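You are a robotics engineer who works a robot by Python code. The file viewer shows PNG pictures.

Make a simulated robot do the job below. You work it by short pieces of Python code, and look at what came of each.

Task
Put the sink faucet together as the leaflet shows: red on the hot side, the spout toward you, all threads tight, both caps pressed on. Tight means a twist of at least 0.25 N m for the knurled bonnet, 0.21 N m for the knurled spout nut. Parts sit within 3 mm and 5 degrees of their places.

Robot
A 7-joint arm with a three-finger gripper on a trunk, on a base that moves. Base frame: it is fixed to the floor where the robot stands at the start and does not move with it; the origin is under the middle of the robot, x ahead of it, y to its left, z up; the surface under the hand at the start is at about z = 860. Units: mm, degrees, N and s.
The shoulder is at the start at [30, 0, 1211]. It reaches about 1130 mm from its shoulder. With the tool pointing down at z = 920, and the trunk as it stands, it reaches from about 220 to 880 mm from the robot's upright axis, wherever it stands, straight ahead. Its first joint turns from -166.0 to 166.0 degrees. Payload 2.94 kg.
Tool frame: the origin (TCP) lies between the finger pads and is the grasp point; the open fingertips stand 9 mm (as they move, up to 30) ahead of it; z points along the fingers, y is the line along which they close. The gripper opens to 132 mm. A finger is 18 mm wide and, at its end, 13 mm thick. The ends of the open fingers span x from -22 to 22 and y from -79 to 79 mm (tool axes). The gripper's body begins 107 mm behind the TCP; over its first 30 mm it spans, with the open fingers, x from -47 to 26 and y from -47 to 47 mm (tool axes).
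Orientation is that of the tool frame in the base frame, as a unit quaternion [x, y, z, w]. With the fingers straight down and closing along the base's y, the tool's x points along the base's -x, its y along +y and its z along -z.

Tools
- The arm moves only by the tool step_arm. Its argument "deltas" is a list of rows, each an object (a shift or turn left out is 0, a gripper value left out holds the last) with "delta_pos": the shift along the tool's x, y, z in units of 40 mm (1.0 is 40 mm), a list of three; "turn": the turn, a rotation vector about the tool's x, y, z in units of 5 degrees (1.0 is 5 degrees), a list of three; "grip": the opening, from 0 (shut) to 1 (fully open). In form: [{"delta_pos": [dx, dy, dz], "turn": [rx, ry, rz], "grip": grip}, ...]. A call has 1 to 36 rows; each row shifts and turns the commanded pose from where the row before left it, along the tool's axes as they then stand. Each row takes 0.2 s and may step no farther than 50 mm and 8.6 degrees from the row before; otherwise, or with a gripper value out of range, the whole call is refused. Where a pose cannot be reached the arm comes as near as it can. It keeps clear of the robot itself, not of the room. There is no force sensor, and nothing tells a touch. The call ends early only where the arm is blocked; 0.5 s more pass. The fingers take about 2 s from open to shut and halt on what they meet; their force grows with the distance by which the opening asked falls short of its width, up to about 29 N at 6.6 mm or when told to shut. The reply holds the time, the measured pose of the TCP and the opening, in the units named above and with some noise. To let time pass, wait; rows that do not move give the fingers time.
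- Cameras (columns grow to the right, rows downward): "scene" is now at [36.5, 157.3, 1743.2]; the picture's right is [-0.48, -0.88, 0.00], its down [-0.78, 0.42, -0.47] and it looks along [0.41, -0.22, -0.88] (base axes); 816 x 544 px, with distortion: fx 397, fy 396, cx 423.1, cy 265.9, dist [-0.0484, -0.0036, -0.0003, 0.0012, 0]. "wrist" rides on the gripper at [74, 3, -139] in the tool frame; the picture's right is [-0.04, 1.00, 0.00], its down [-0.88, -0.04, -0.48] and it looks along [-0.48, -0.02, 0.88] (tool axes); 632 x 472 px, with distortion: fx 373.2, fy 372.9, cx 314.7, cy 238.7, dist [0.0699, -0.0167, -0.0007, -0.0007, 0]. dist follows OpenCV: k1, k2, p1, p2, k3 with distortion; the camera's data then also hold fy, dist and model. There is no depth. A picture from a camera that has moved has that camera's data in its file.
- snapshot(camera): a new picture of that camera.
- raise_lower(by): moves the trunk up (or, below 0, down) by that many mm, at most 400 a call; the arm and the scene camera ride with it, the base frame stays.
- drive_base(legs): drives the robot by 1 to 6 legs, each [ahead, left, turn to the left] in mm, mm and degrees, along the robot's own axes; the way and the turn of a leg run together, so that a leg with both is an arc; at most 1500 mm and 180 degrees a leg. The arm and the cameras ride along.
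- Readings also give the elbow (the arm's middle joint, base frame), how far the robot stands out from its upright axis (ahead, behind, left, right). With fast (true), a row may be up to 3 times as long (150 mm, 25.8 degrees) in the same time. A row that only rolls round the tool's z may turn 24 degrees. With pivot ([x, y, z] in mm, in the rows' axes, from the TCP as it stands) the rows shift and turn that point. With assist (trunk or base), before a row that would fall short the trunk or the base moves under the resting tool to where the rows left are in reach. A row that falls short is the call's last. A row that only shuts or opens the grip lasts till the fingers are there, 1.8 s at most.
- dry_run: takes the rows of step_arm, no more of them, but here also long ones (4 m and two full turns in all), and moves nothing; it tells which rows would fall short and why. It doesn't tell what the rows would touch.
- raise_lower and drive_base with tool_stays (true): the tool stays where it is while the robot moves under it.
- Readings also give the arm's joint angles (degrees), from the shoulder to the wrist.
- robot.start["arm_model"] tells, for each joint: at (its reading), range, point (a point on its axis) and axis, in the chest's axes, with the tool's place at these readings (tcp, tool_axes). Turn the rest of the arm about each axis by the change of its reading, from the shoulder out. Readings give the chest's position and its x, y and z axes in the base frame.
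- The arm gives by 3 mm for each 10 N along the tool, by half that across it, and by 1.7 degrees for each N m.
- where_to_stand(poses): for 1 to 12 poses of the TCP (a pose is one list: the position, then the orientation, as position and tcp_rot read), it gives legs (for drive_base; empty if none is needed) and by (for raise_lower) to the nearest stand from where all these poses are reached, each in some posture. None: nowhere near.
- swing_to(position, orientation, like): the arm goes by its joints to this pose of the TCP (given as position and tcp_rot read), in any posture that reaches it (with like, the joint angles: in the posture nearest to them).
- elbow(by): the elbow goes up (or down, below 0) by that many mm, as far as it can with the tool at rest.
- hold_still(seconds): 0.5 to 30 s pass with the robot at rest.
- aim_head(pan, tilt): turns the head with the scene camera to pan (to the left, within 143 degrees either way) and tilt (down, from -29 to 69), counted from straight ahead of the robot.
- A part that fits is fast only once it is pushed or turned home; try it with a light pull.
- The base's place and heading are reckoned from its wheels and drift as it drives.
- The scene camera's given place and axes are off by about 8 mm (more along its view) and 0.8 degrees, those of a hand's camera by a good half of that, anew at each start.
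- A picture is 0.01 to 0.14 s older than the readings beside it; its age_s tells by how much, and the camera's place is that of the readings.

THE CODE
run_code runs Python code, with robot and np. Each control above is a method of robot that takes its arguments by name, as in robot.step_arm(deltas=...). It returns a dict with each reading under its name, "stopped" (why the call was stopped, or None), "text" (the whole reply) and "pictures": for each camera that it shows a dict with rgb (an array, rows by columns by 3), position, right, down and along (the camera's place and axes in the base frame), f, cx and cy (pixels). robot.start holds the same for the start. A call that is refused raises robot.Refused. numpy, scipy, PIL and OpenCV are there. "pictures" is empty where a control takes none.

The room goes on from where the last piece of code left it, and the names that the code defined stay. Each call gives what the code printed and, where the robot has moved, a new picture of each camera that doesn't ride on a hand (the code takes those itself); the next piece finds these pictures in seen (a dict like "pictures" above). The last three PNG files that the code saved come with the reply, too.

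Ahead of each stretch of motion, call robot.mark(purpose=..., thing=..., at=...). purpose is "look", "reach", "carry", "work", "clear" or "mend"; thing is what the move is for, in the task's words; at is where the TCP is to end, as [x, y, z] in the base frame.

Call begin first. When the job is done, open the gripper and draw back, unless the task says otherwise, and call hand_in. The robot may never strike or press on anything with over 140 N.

Request:
begin()

```text
The code runs in /workdir/runs/start0.
t: 0.0
position: [481.2, -126.9, 1198.6]
tcp_rot: [0.0, 1.0, 0.0, -0.001]
width: 132.1
joint angles: [15.9, -2.8, 17.7, 105.2, 0.0, 59.8, -15.9]
elbow: [111.1, -22.9, 1640.9]
trunk travel left (down, up): [-275.0, 265.0]
robot x, y, heading: [3.7, -0.6, -0.1]
stands out: [540.0, 270.0, 273.0, 270.0]
chest position: [3.8, 0.9, 1209.7]
chest axes: [[1.0, 0.0, -0.0032], [0.0, 1.0, -0.0002], [0.0032, 0.0002, 1.0]]
head pan, tilt: [-28.4, 62.0]
at 0 s; pictures: scene
```

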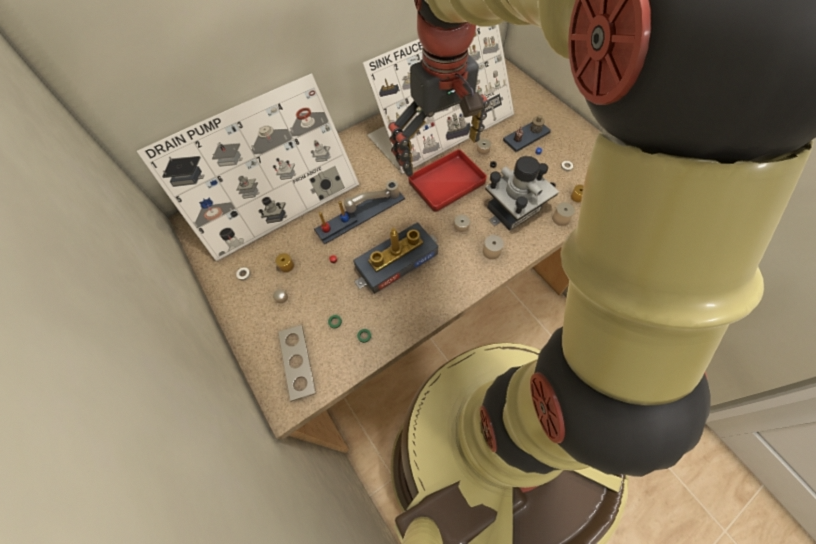

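```python
from PIL import Image
import cv2
print(robot.start.keys())
print(robot.start['arm_model'])
print(robot.start['text'])
r=robot.snapshot(camera='wrist')
p=r['pictures']['wrist']; print({k:v for k,v in p.items() if k!='rgb'})
Image.fromarray(p['rgb']).resize((1264,944),Image.LANCZOS).save('w0.png')
r=robot.snapshot(camera='scene')
s=r['pictures']['scene']; print({k:v for k,v in s.items() if k!='rgb'})
Image.fromarray(s['rgb']).crop((180,20,620,420)).resize((1540,1400),Image.LANCZOS).save('s0.png')
```

```text
dict_keys(['stopped', 'text', 't', 'position', 'tcp_rot', 'width', 'joint angles', 'elbow', 'trunk travel left (down, up)', 'robot x, y, heading', 'stands out', 'chest position', 'chest axes', 'head pan, tilt', 'pictures', 'arm_model'])
{'at': [15.92, -2.75, 17.7, 105.15, 0.03, 59.78, -15.93], 'range': [[-164.0, 164.0], [-84.0, 118.0], [-26.0, 95.0], [2.0, 147.0], [-164.0, 164.0], [-115.0, 115.0], [-172.0, 172.0]], 'point': [[26.6, -0.2, -176.8], [26.1, -0.2, 1.2], [15.0, 2.7, 224.5], [108.4, -24.1, 430.1], [238.5, -61.2, 400.2], [472.5, -127.8, 260.2], [472.8, -127.8, 190.2]], 'axis': [[0.0032, 0.0002, -1.0], [0.2743, 0.9616, 0.001], [0.2743, 0.9616, 0.001], [0.2743, 0.9616, 0.001], [0.8336, -0.2372, -0.4988], [0.2746, 0.9616, 0.0016], [0.0054, 0.0001, -1.0]], 'slides': [False, False, False, False, False, False, False], 'tcp': [473.9, -127.8, -7.8], 'tool_axes': [[-1.0, 0.0001, -0.0054], [0.0001, 1.0, 0.0001], [0.0054, 0.0001, -1.0]]}
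t: 0.0
position: [481.2, -126.9, 1198.6]
tcp_rot: [0.0, 1.0, 0.0, -0.001]
width: 132.1
joint angles: [15.9, -2.8, 17.7, 105.2, 0.0, 59.8, -15.9]
elbow: [111.1, -22.9, 1640.9]
trunk travel left (down, up): [-275.0, 265.0]
robot x, y, heading: [3.7, -0.6, -0.1]
stands out: [540.0, 270.0, 273.0, 270.0]
chest position: [3.8, 0.9, 1209.7]
chest axes: [[1.0, 0.0, -0.0032], [0.0, 1.0, -0.0002], [0.0032, 0.0002, 1.0]]
head pan, tilt: [-28.4, 62.0]
{'position': array([ 407.9, -124.2, 1336.3]), 'right': array([ 4.250e-02,  9.991e-01, -9.000e-04]), 'down': array([ 0.8786, -0.037 ,  0.4762]), 'along': array([ 0.4757, -0.021 , -0.8793]), 'f': 373.2, 'cx': 314.7, 'cy': 238.7, 'fy': 372.9, 'dist': array([ 0.0699, -0.0167, -0.0007, -0.0007,  0.    ]), 'model': 'radial', 'age_s': 0.022}
{'position': array([  36.5,  157.3, 1743.2]), 'right': array([-0.4762, -0.8793,  0.0017]), 'down': array([-0.7779,  0.4204, -0.467 ]), 'along': array([ 0.41  , -0.2237, -0.8842]), 'f': 397.0, 'cx': 423.1, 'cy': 265.9, 'fy': 396.0, 'dist': array([-0.0484, -0.0036, -0.0003,  0.0012,  0.    ]), 'model': 'radial', 'age_s': 0.021}
at 0 s; pictures: w0.png, s0.png
```

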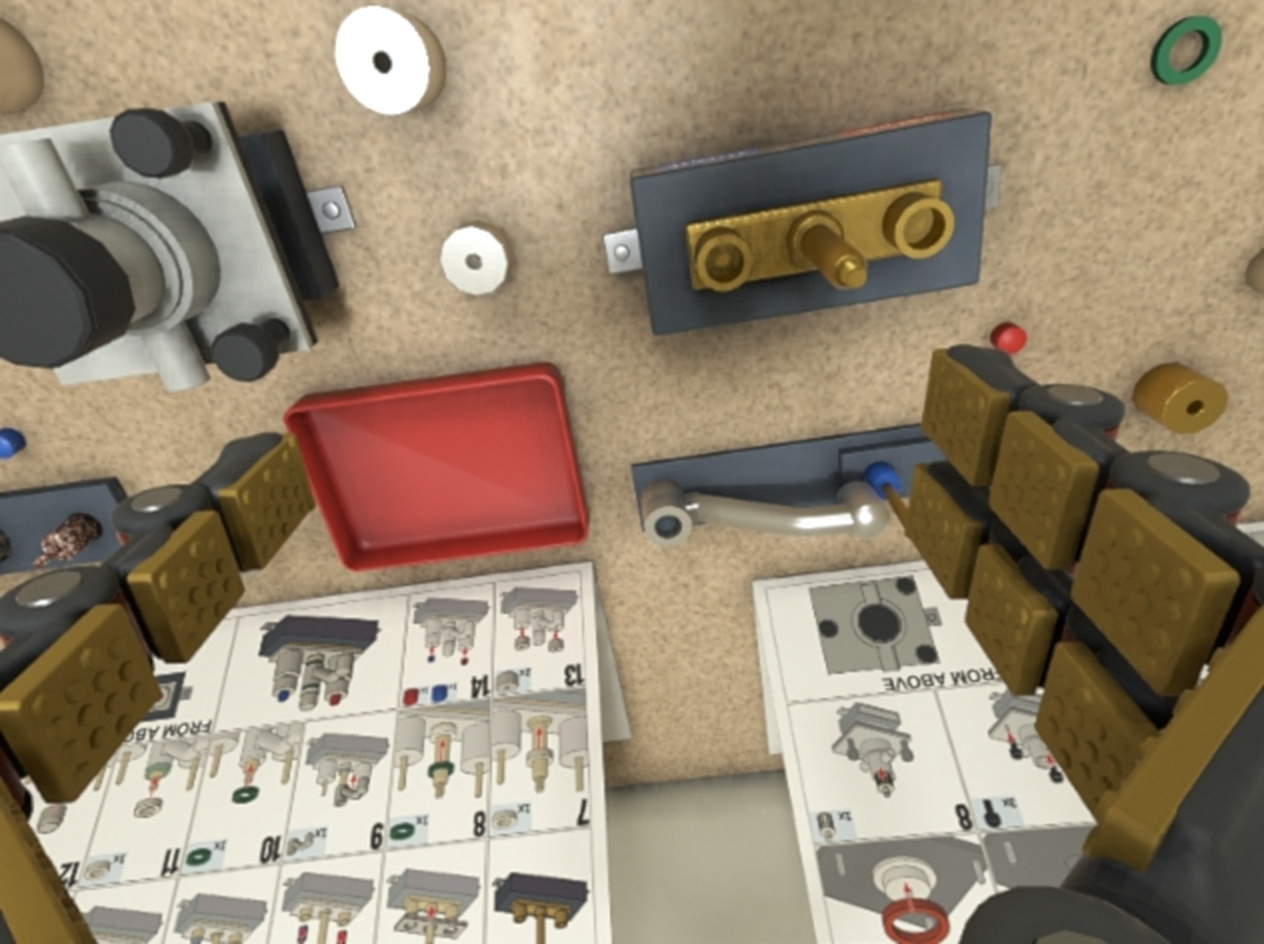

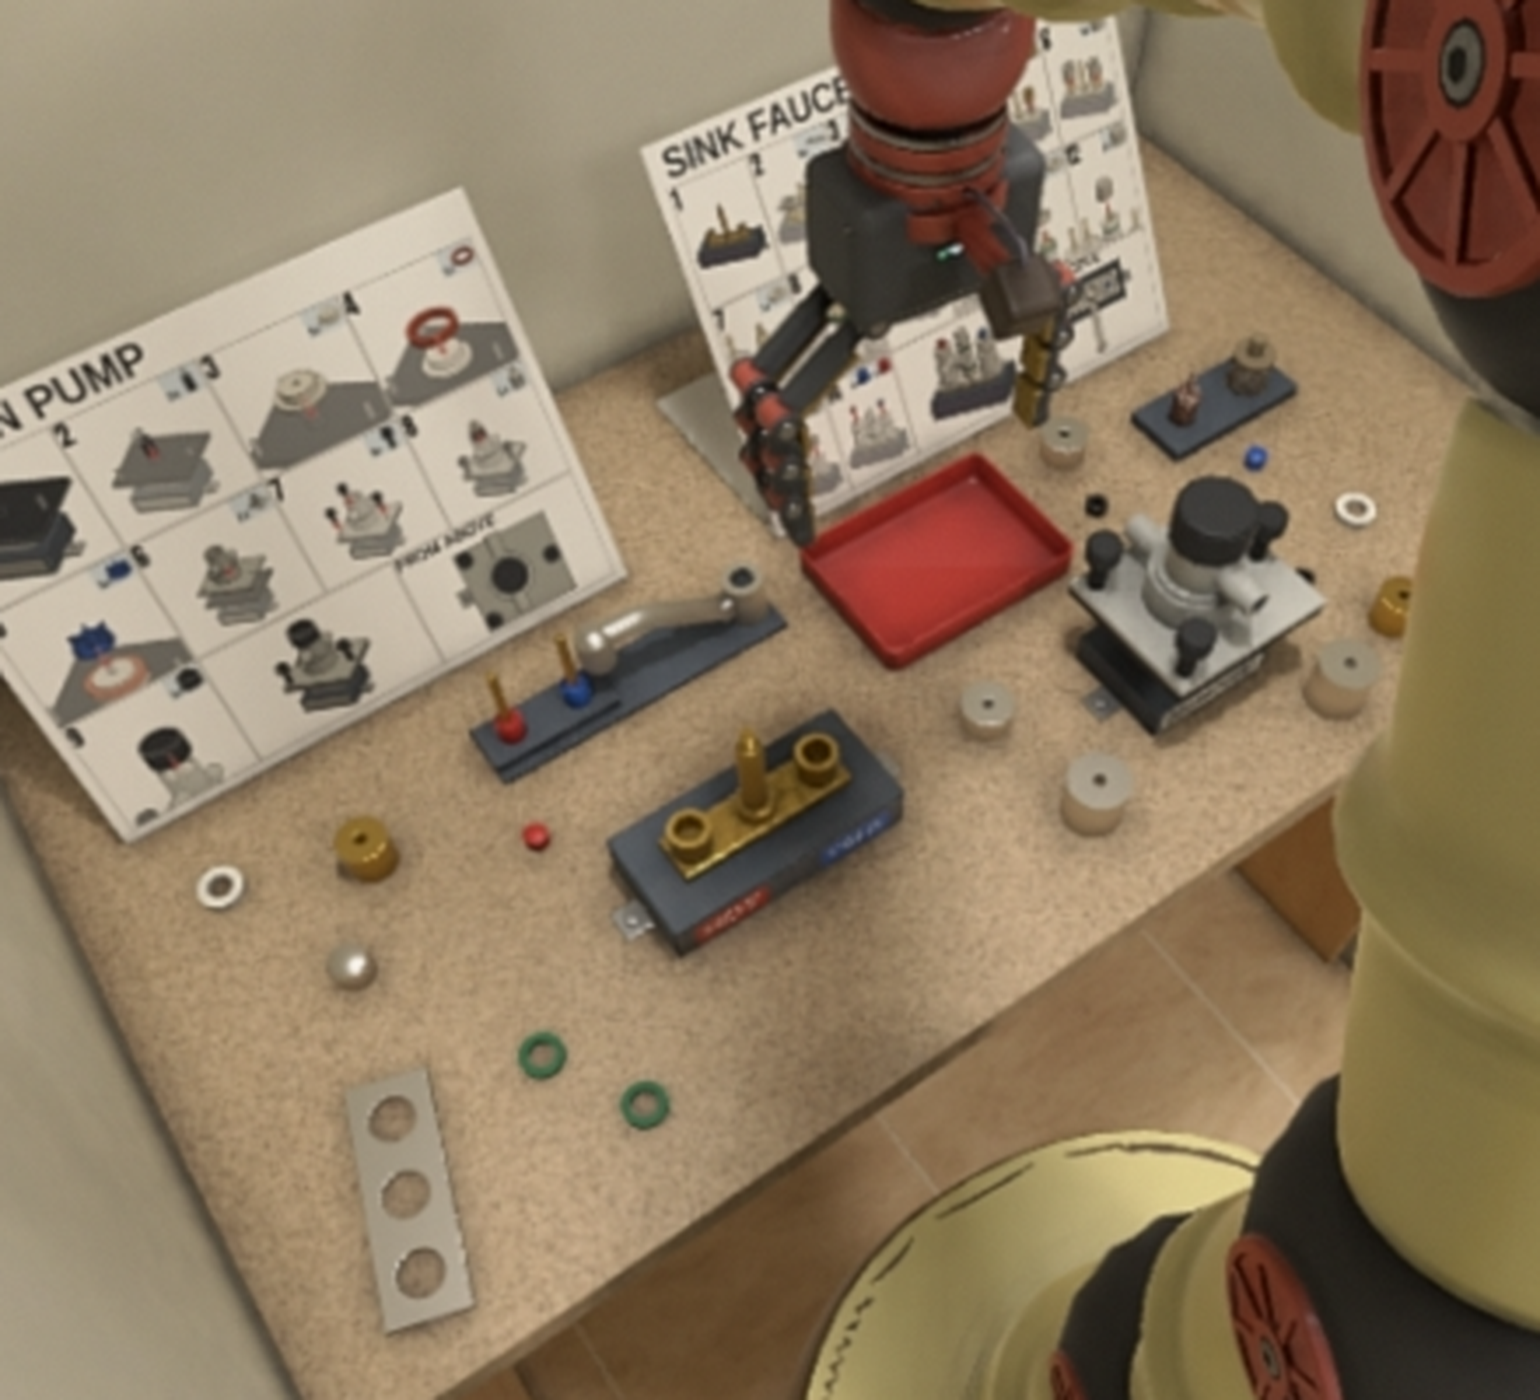

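```python
from scipy.spatial.transform import Rotation as Rot, Slerp
import pickle
def snap(cam='wrist',n=3):
    acc=[];
    for i in range(n):
        r=robot.snapshot(camera=cam); p=r['pictures'][cam]; acc.append(p)
    p=dict(acc[-1]); p['rgb']=np.mean([a['rgb'].astype(float) for a in acc],0).round().astype(np.uint8)
    for k in ['position','right','down','along']:
        p[k]=np.mean([a[k] for a in acc],0)
    p['tcp']=np.array(r['position']) if 'position' in r else None
    p['rot']=r.get('tcp_rot'); p['width']=r.get('width')
    return p
def Kof(p): return np.array([[p['f'],0,p['cx']],[0,p['fy'],p['cy']],[0,0,1.]])
def Rof(p):
    M=np.array([p['right'],p['down'],p['along']],float); U,_,Vt=np.linalg.svd(M); return U@Vt
def ray(p,uv):
    x=cv2.undistortPoints(np.array(uv,float).reshape(-1,1,2),Kof(p),np.array(p['dist'],float)).reshape(-1,2)
    d=np.c_[x,np.ones(len(x))]@Rof(p); d/=np.linalg.norm(d,axis=1)[:,None]
    return d[0] if np.ndim(uv)==1 else d
def onz(p,uv,z):
    d=ray(p,uv); o=np.array(p['position'])
    return o+d*((z-o[2])/d[...,2])[...,None]
def proj(p,X):
    X=np.array(X,float); Xc=(X.reshape(-1,3)-p['position'])@Rof(p).T
    uv=cv2.projectPoints(Xc,np.zeros(3),np.zeros(3),Kof(p),np.array(p['dist'],float))[0].reshape(-1,2)
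    return uv[0] if X.ndim==1 else uv
def tri(obs):
    A=np.zeros((3,3));b=np.zeros(3)
    for p,uv in obs:
        d=ray(p,uv); M=np.eye(3)-np.outer(d,d); A+=M; b+=M@p['position']
    X=np.linalg.solve(A,b)
    return X,[np.round(proj(p,X)-uv,1) for p,uv in obs]
from PIL import ImageDraw
def crop(p,box,sc,name,rot=False,grid=10,marks=None):
    im=Image.fromarray(p['rgb']).crop(box); im=im.resize((int(im.width*sc),int(im.height*sc)),Image.BICUBIC)
    d=ImageDraw.Draw(im)
    if marks is not None:
        for u,v in marks:
            x=(u+.5-box[0])*sc;y=(v+.5-box[1])*sc; d.ellipse((x-1.5,y-1.5,x+1.5,y+1.5),fill=(255,0,255))
    if grid and not rot:
        for u in range(-(-box[0]//grid)*grid,box[2],grid):
            x=(u+.5-box[0])*sc; d.line((x,0,x,6),fill=(255,255,0)); d.text((x+2,6),str(u),fill=(0,255,255))
        for v in range(-(-box[1]//grid)*grid,box[3],grid):
            y=(v+.5-box[1])*sc; d.line((0,y,6,y),fill=(255,255,0)); d.text((8,y-5),str(v),fill=(0,255,255))
    if rot: im=im.rotate(180)
    im.save(name)
W0=snap('wrist',6); S0=snap('scene',6)
print(W0['tcp'],W0['rot'])
crop(W0,(0,270,330,472),4.5,'a.png',rot=True)
crop(S0,(400,120,620,280),7,'b.png')
crop(S0,(220,180,450,410),6,'c.png')
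```

```text
None None
at 0 s; pictures: a.png, b.png, c.png
```

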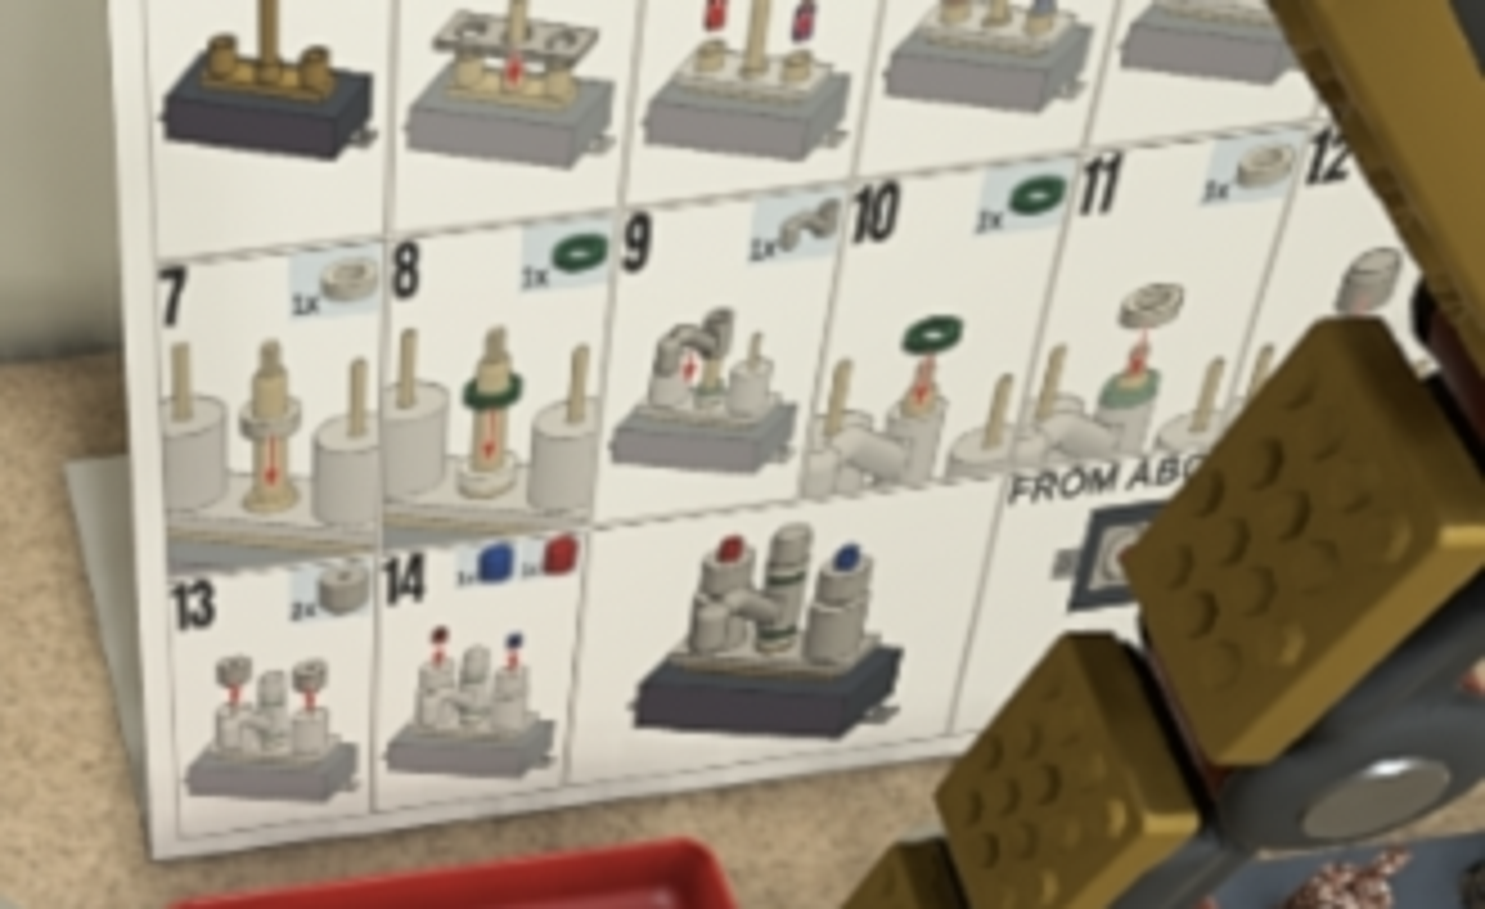

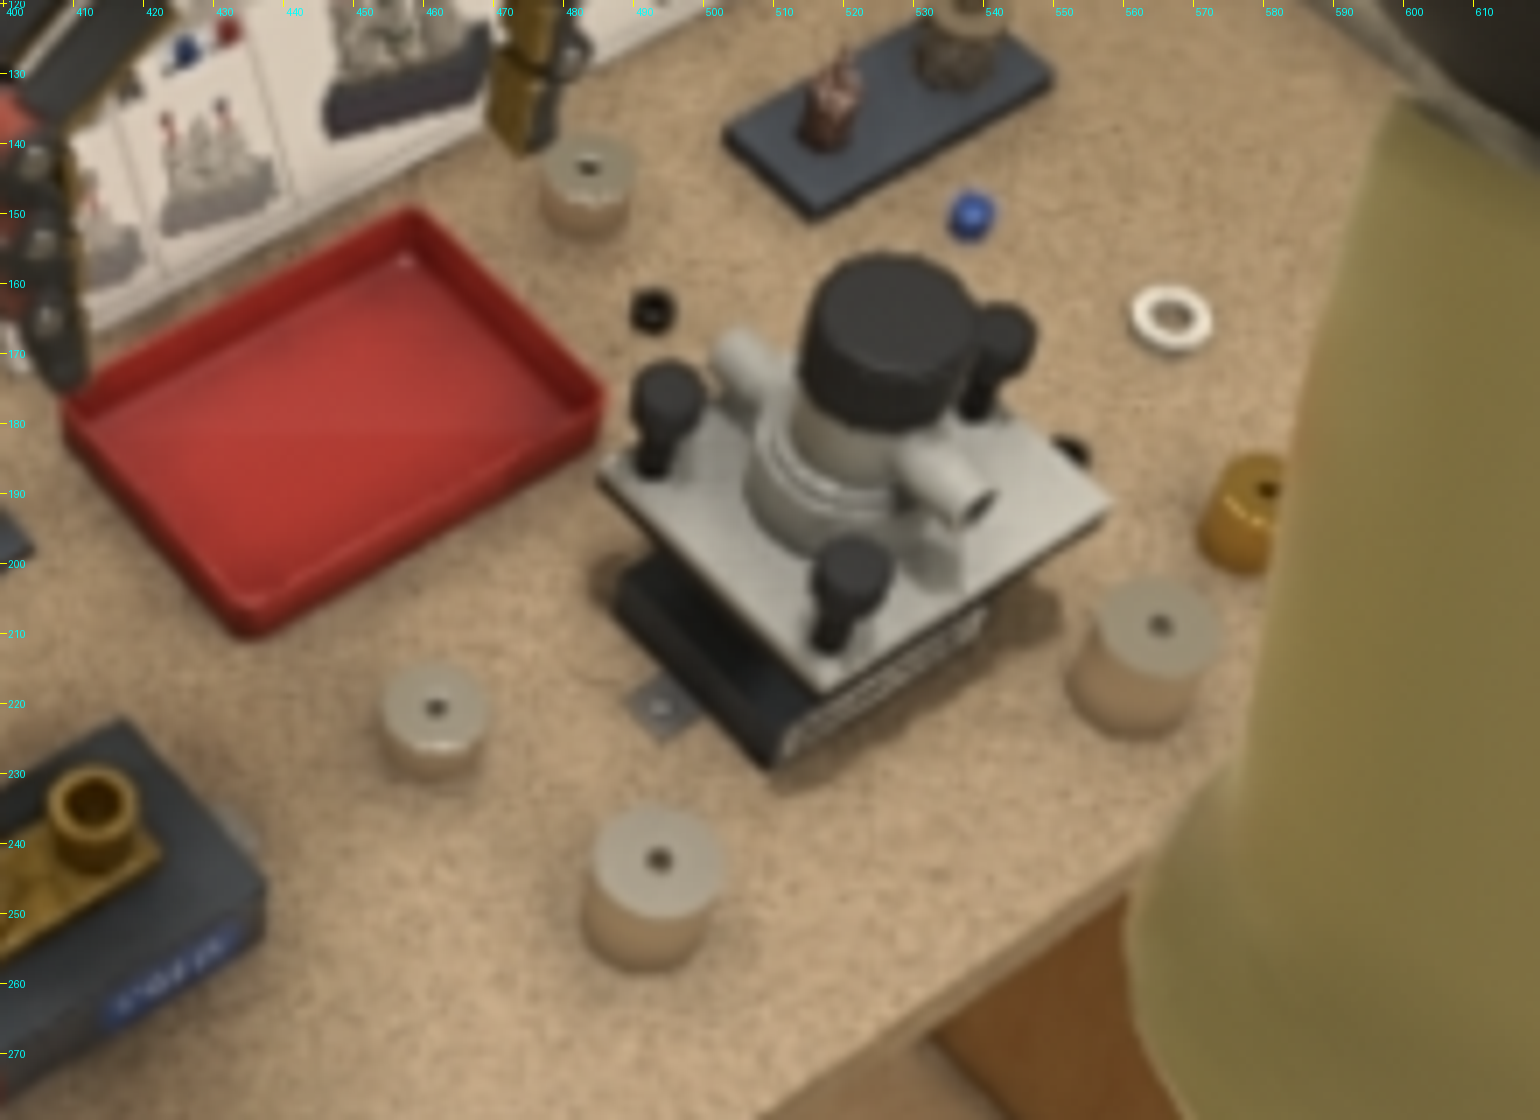

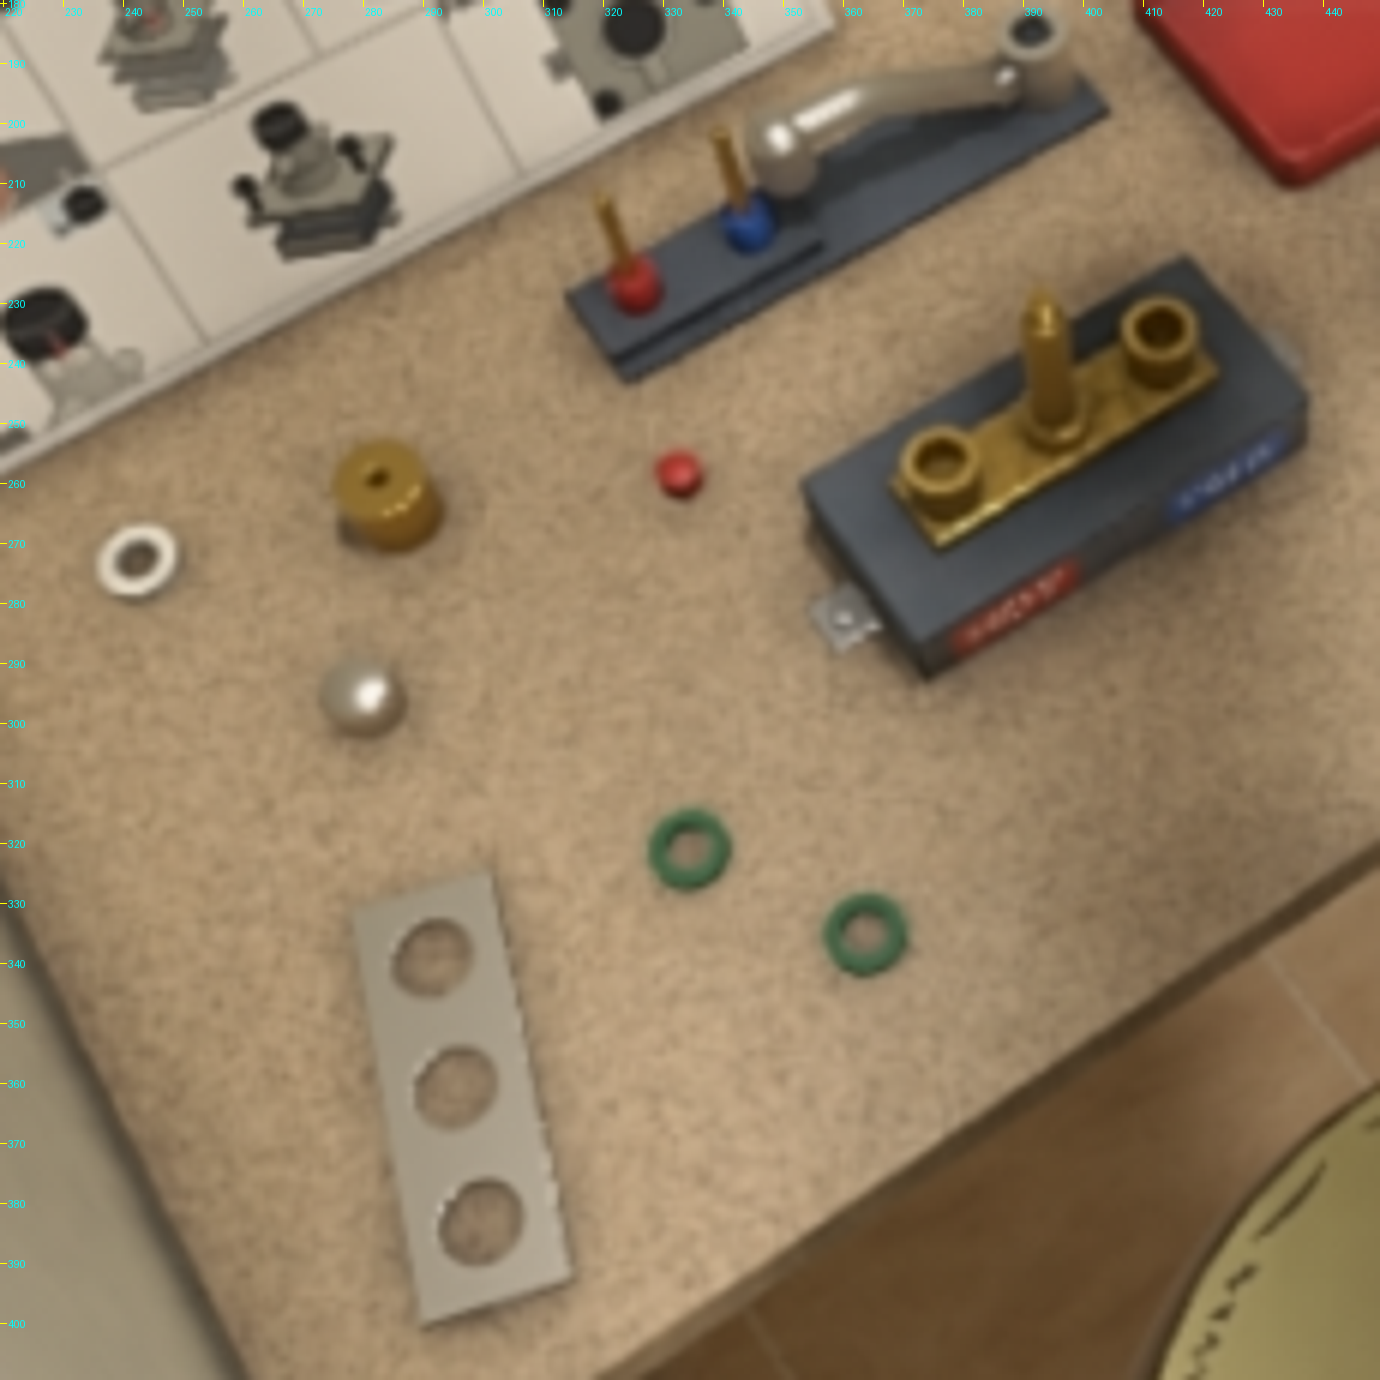

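```python
np.set_printoptions(precision=1,suppress=True,linewidth=150)
crop(W0,(290,40,520,200),6,'a.png')
crop(W0,(140,0,320,170),7,'b.png')
crop(W0,(300,140,632,290),4.5,'c.png')
for n,uv in dict(bl=(404,173),br=(514,114),ring1=(334.3,321),ring2=(363.7,335),wash1=(242,273),wash2=(566.5,165),bon1=(285,265),bon2=(578,196),nut=(280,296),redcap=(332.5,258.5),bluecap=(538,150),pl1=(291.5,339),pl2=(295.3,360.5),pl3=(299.3,383),h1=(461.3,225),h2=(482.5,148),sl1=(491,250),sl2=(561.5,217),blk1=(492.5,164),blk2=(552,184)).items():
    print(n,onz(S0,uv,862))
print(robot.snapshot(camera='wrist').keys())
```

```text
bl [ 737.4 -161.4  862. ]
br [ 790.  -581.5  862. ]
ring1 [415.3 187.5 862. ]
ring2 [351.4 140.8 862. ]
wash1 [643.7 344.7 862. ]
wash2 [ 540.2 -595.1  862. ]
bon1 [613.4 240.5 862. ]
bon2 [ 434.1 -551.8  862. ]
nut [537.5 279.9 862. ]
redcap [573.3 126.9 862. ]
bluecap [ 627.8 -556.   862. ]
pl1 [421.4 292.  862. ]
pl2 [369.8 301.7 862. ]
pl3 [318.4 311.4 862. ]
h1 [ 505.2 -213.6  862. ]
h2 [ 712.8 -412.9  862. ]
sl1 [ 402.9 -241.1  862. ]
sl2 [ 399.  -466.1  862. ]
blk1 [ 645.4 -404.5  862. ]
blk2 [ 503.  -513.2  862. ]
dict_keys(['stopped', 'text', 'taken', 'pictures'])
at 0 s; pictures: a.png, b.png, c.png
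```

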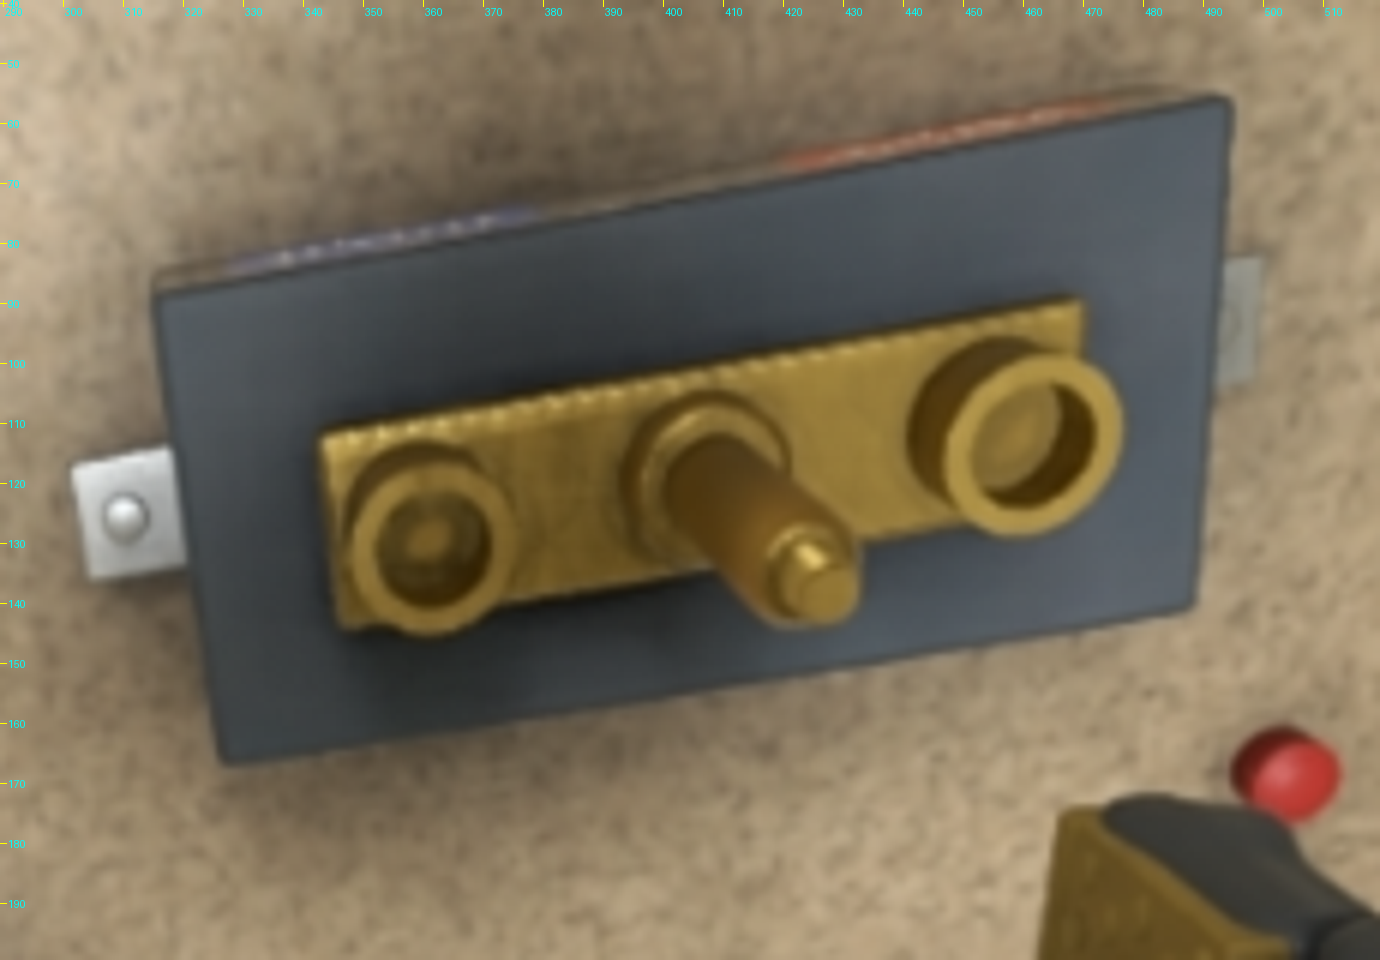

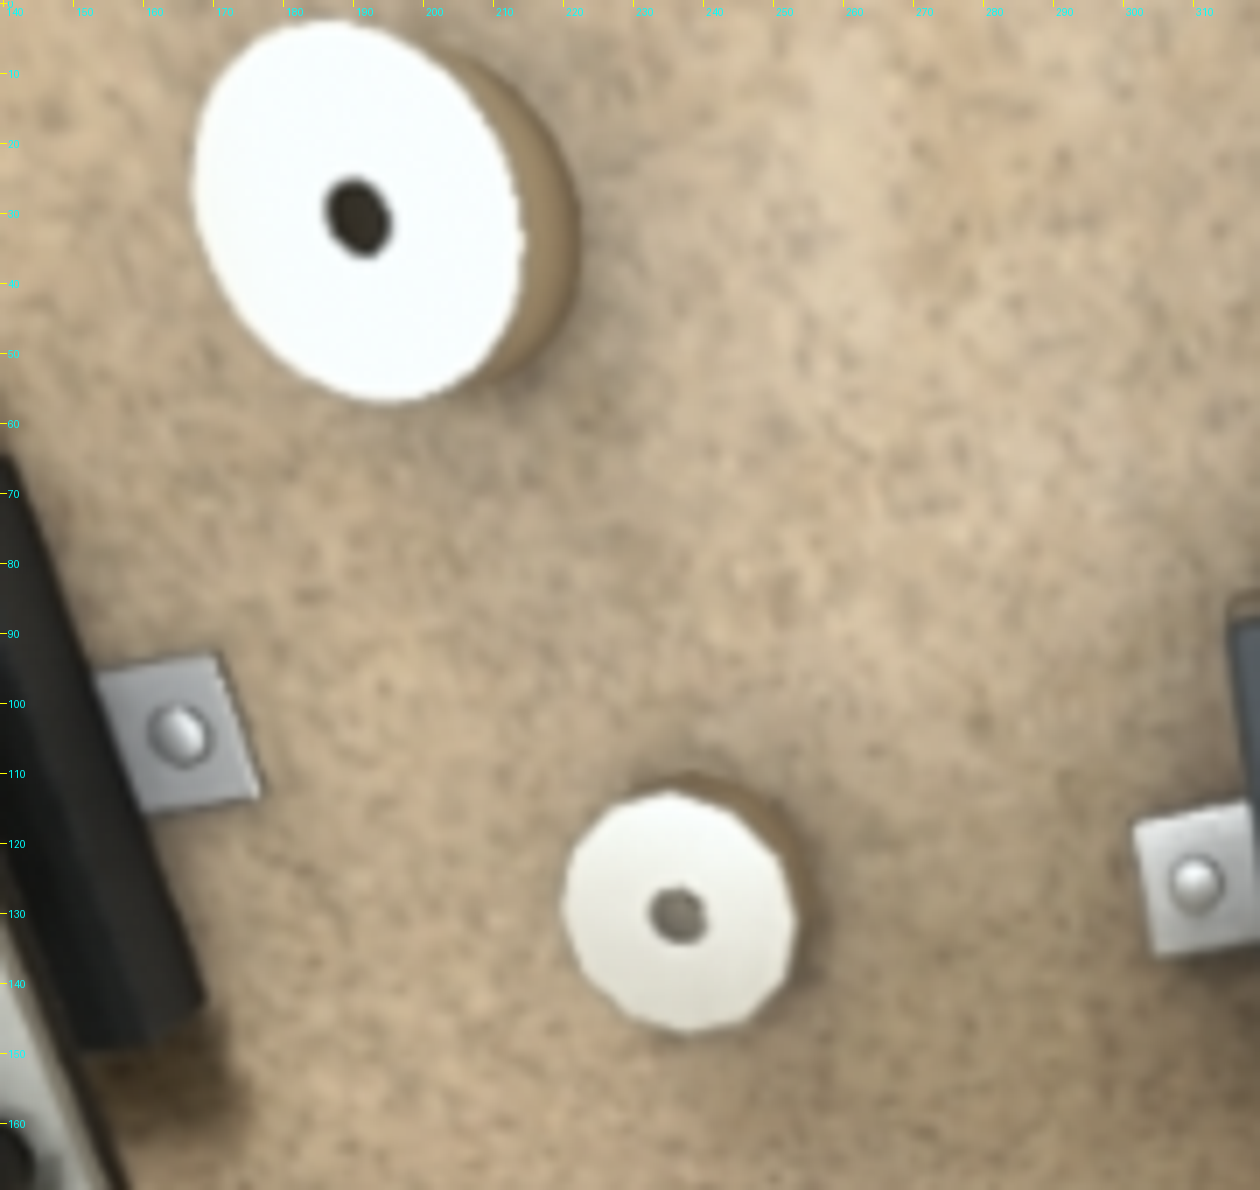

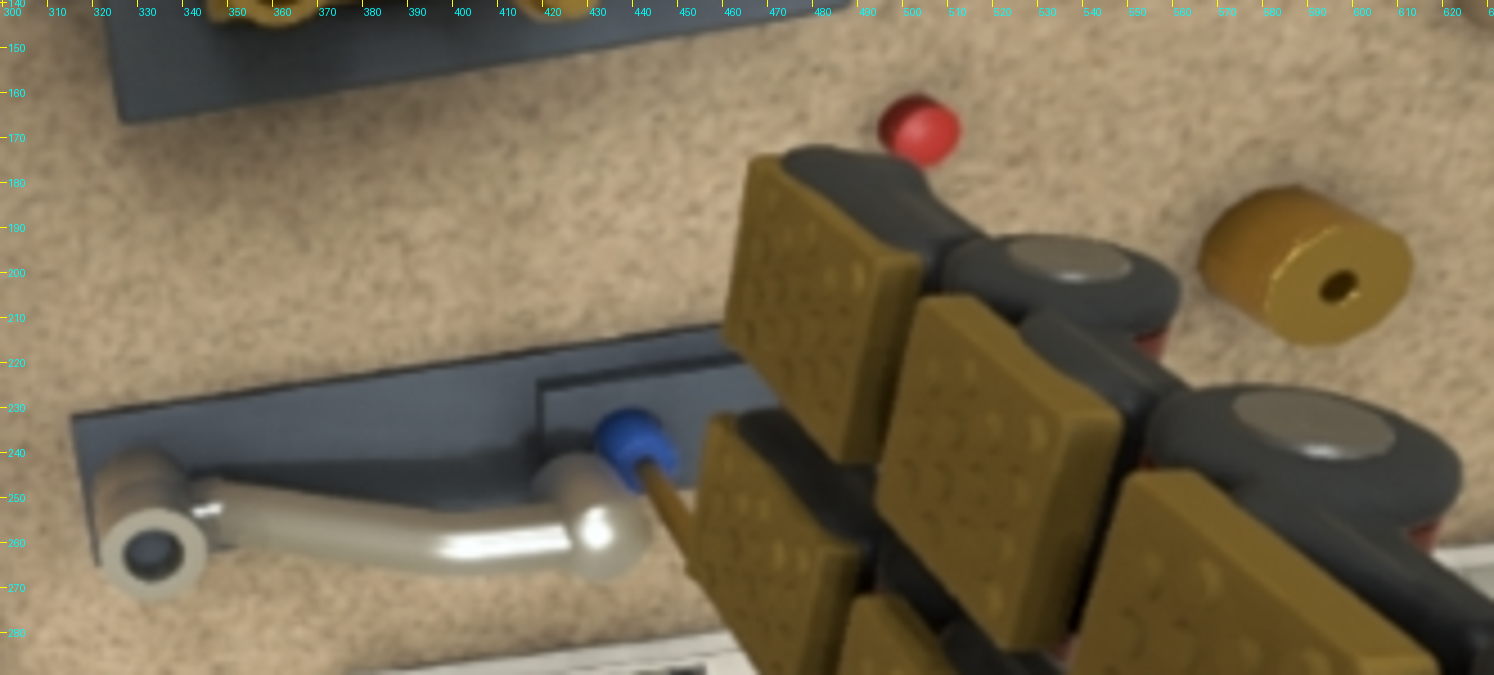

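```python
X7,e=tri([(W0,(291.8,406.4)),(S0,(385.7,111.4))]); print(X7,e)
Xbl,e=tri([(W0,(296,281.5)),(S0,(404,173))]); print(Xbl,e)
for n,a,b in [('cold',(361,131),(412.8,234.5)),('hot',(461.5,113.3),(376.3,257.2)),('tab',(310,126),None),('h1',(236.4,130.3),(461.8,220.7)),('sl1',(190.8,30.6),(493.6,242.3)),('hub',(333.3,262.3),(391.2,184.3)),('bon1',(597,203),(282.5,259.2)),('post',(426,138),(393,229)),('ptab',(165.3,104.6),(493.8,220.6)),('c1',(315,88.5),(437,246.5)),('c2',(494.5,55.5),(373.8,287.5)),('c3',(326.3,167),(417,222)),('c4',(488.6,140.5),(353,260))]:
    if b is not None: print(n,*tri([(W0,a),(S0,b)]))
Rdown=Rot.from_quat([0,1,0,0])
def ori(yaw=0,pitch=0,roll=0):
    # yaw about base z (ccw from above), pitch>0 tips the fingers forward (away from the camera side)
    return Rot.from_euler('z',yaw,degrees=True)*Rot.from_euler('y',-pitch,degrees=True)*Rot.from_euler('x',roll,degrees=True)*Rdown
st=robot.start
Rt0=Rot.from_quat(st['tcp_rot']); P0=np.array(st['position'])
camT=Rt0.inv().apply(W0['position']-P0); camR=Rt0.inv().apply(Rof(W0))
print(camT,camR*100)
def vcam(P,R):
    p=dict(W0); p['position']=np.array(P)+R.apply(camT); M=R.apply(camR); p['right'],p['down'],p['along']=M; return p
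up=(X7-Xbl); up/=np.linalg.norm(up); print(up*100)
rt=np.array([52.6,-420,0]); 
ups=up-rt*(up@rt)/(rt@rt); ups/=np.linalg.norm(ups)
pts=[Xbl,Xbl+rt,Xbl+ups*290,Xbl+ups*290+rt,Xbl+ups*200,Xbl+ups*200+rt]
print(np.array(pts))
for P,pitch in [((600,-380,1180),40),((620,-380,1200),35),((630,-380,1170),45)]:
    v=vcam(P,ori(7,pitch)); print(P,pitch,v['position']); print(proj(v,pts))
```

```text
[ 866.6 -175.8  980.4] [array([ 0.3, -0.8]), array([ 0. , -0.4])]
[ 754.  -169.3  840.3] [array([0.1, 0.3]), array([0.1, 0.1])]
cold [506.4 -74.4 914.1] [array([2.6, 3. ]), array([1.6, 0.7])]
hot [493.3  32.8 911.3] [array([1.6, 2.5]), array([1.1, 0.7])]
h1 [ 507.  -219.6  875.4] [array([3.1, 1.7]), array([1.5, 0. ])]
sl1 [ 403.1 -246.2  897.1] [array([3.2, 1.3]), array([ 1.2, -0.3])]
hub [ 703.8 -108.2  873.1] [array([1.2, 2.8]), array([1.1, 1.2])]
bon1 [625.8 239.4 868.3] [array([0.6, 1.5]), array([0.6, 0.7])]
post [500.5 -22.  983.8] [array([2.7, 4. ]), array([1.7, 1.1])]
ptab [ 477.1 -303.2  858.5] [array([3.3, 0.9]), array([ 1.3, -0.4])]
c1 [ 465.1 -122.3  880.4] [array([3.8, 3.2]), array([2.1, 0.4])]
c2 [440.7  69.5 878.1] [array([0.9, 1.3]), array([0.6, 0.3])]
c3 [ 558.3 -113.2  874.2] [array([2.3, 2.6]), array([1.5, 0.7])]
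c4 [533.6  82.6 875.7] [array([1.2, 2.1]), array([0.9, 0.7])]
[  73.6    2.7 -137.6] [[ -4.3  99.9   0.1]
 [-87.8  -3.7 -47.8]
 [-47.7  -2.1  87.8]]
[62.6 -3.6 77.9]
[[ 754.  -169.3  840.3]
 [ 806.6 -589.3  840.3]
 [ 932.6 -147.  1067.7]
 [ 985.2 -567.  1067.7]
 [ 877.2 -153.9  997.1]
 [ 929.8 -573.9  997.1]]
(600, -380, 1180) 40 [ 456.  -395.  1238.1]
[[477.9  13.3]
 [113.5  31.2]
 [457.7 251.7]
 [157.7 262.8]
 [462.5 187.6]
 [146.4 200.3]]
(620, -380, 1200) 35 [ 481.5 -394.3 1270.5]
[[475.7  18.9]
 [121.2  36.4]
 [463.1 256.2]
 [155.6 267.6]
 [466.  189.9]
 [146.6 202.8]]
(630, -380, 1170) 45 [ 481.5 -395.5 1215.2]
[[504.5 -44.7]
 [ 85.1 -22.8]
 [468.1 228.4]
 [149.5 240.5]
 [476.7 159.4]
 [133.8 173.6]]
at 0 s; pictures: none, as the robot has not moved
```

```python
CMD={'P':P0.copy(),'R':Rt0,'g':1.0}
LAST={'r':robot.start}
LOG=[]
def mkrows(poses,P=None,R=None):
    P=CMD['P'] if P is None else P; R=CMD['R'] if R is None else R
    rows=[]
    for (p,r,g) in poses:
        d=R.inv().apply(np.array(p)-P)/40; t=(R.inv()*r).as_rotvec(degrees=True)/5
        row={'delta_pos':[float(x) for x in d],'turn':[float(x) for x in t]}
        if g is not None: row['grip']=float(np.clip(g,0,1))
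        rows.append(row); P=np.array(p,float); R=r
    return rows
def plan(wps,step=40,ang=7.5,blend=25,ease=True):
    # wps: list of (P,R or None,opening mm or None); gives evenly stepped poses along a path with rounded corners
    Ps=[CMD['P']];Rs=[CMD['R']];Gs=[CMD['g']]
    for w in wps:
        Ps.append(np.array(w[0],float)); Rs.append(w[1] if len(w)>1 and w[1] is not None else Rs[-1]); Gs.append(w[2]/132 if len(w)>2 and w[2] is not None else Gs[-1])
    n=len(Ps)
    L=[max(np.linalg.norm(Ps[i+1]-Ps[i])/step,(Rs[i].inv()*Rs[i+1]).magnitude()*57.3/ang,1e-3) for i in range(n-1)]
    s=np.r_[0,np.cumsum(L)]; sl=Slerp(s,Rot.concatenate(Rs)); Pa=np.array(Ps)
    def lin(t): return np.array([np.interp(t,s,Pa[:,k]) for k in range(3)])
    def pos(t):
        for i in range(1,n-1):
            la=np.linalg.norm(Pa[i]-Pa[i-1]); lb=np.linalg.norm(Pa[i+1]-Pa[i])
            if la<1e-6 or lb<1e-6: continue
            a=min(blend/la,.45)*L[i-1]; b=min(blend/lb,.45)*L[i]
            if s[i]-a<t<s[i]+b:
                h=min(a,b)
                if abs(t-s[i])<h:
                    u=(t-s[i]+h)/(2*h); return (1-u)**2*lin(s[i]-h)+2*u*(1-u)*Pa[i]+u*u*lin(s[i]+h)
        return lin(t)
    T=s[-1]
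    if ease and T>1.5:
        N=int(np.ceil(T+1)); w=np.ones(N); w[0]=w[-1]=.5; ts=np.cumsum(w)/w.sum()*T
    else:
        N=max(1,int(np.ceil(T-1e-9))); ts=np.arange(1,N+1)/N*T
    ts=np.minimum(ts,T)
    out=[];gl=CMD['g']
    for t in ts:
        i=min(np.searchsorted(s,t-1e-9),n-1); g=Gs[i]
        out.append((pos(t),sl(t),g if abs(g-gl)>1e-6 else None)); gl=g
    return out
def report(r):
    LAST['r']=r
    Pm=np.array(r['position']);Rm=Rot.from_quat(r['tcp_rot'])
    print('t',r['t'],'pos',Pm,'err',Pm-CMD['P'],'rerr',np.round((Rm*CMD['R'].inv()).as_rotvec(degrees=True),2).tolist(),'w',r['width'],'J',r['joint angles'],'STOP' if r['stopped'] else '',r['stopped'] or '')
    LOG.append((r['t'],CMD['P'].copy(),CMD['R'],Pm,Rm,r['width']))
def run(poses,**kw):
    r=None
    for i in range(0,len(poses),36):
        ch=poses[i:i+36]
        r=robot.step_arm(deltas=mkrows(ch),**kw)
        CMD['P']=np.array(ch[-1][0],float);CMD['R']=ch[-1][1]
        for c in ch:
            if c[2] is not None: CMD['g']=c[2]
        report(r)
        if r['stopped']:
            print(r['text']); CMD['P']=np.array(r['position']);CMD['R']=Rot.from_quat(r['tcp_rot']); raise RuntimeError('stopped')
    return r
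def go(wps,**kw): return run(plan(wps,**kw))
def dry(poses):
    r=robot.dry_run(deltas=mkrows(poses)); print(r['text']); return r
def grip(w): return run([(CMD['P'],CMD['R'],w/132)])
VIEWS={}
def look(name,n=4):
    p=snap('wrist',n); p['Pm']=np.array(LAST['r']['position']); p['Rm']=Rot.from_quat(LAST['r']['tcp_rot']); p['Pc']=CMD['P'].copy(); p['Rc']=CMD['R']; p['width']=LAST['r']['width']
    VIEWS[name]=p; return p
W0['Pm']=P0;W0['Rm']=Rt0;W0['Pc']=P0;W0['Rc']=Rt0;W0['width']=132;VIEWS['0']=W0
tgt=np.array([610,-380,1185.])
pl=plan([(tgt,ori(7,37))]); dry(pl)
robot.mark(purpose='look',thing='leaflet',at=tgt.tolist())
r=run(pl); print(r['text'])
W1=look('1',6)
crop(W1,(100,0,520,290),3.6,'a.png',rot=True)
crop(W1,(0,0,632,472),2,'b.png',rot=True)
```

```text
every row is in reach
t 3.2 pos [ 607.4 -379.9 1186.8] err [-2.6  0.1  1.8] rerr [-0.04, -0.05, 0.0] w 132.1 J [43.8, 10.2, 24.5, 87.7, 45.0, 41.2, -81.3]  
t: 3.2
position: [607.4, -379.9, 1186.8]
tcp_rot: [-0.058, 0.946, 0.019, 0.317]
width: 132.1
joint angles: [43.8, 10.2, 24.5, 87.7, 45.0, 41.2, -81.3]
elbow: [177.5, -138.6, 1591.8]
joints allow a turn about the tool's z of: [250.0, -90.0]
trunk travel left (down, up): [-275.0, 265.0]
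robot x, y, heading: [3.7, -0.6, -0.1]
stands out: [629.0, 270.0, 270.0, 473.0]
chest position: [4.7, -1.5, 1210.3]
chest axes: [[1.0, 0.0, -0.0035], [0.0, 1.0, 0.0016], [0.0035, -0.0016, 1.0]]
head pan, tilt: [-28.4, 62.0]
at 3 s; pictures: scene, a.png, b.png
```

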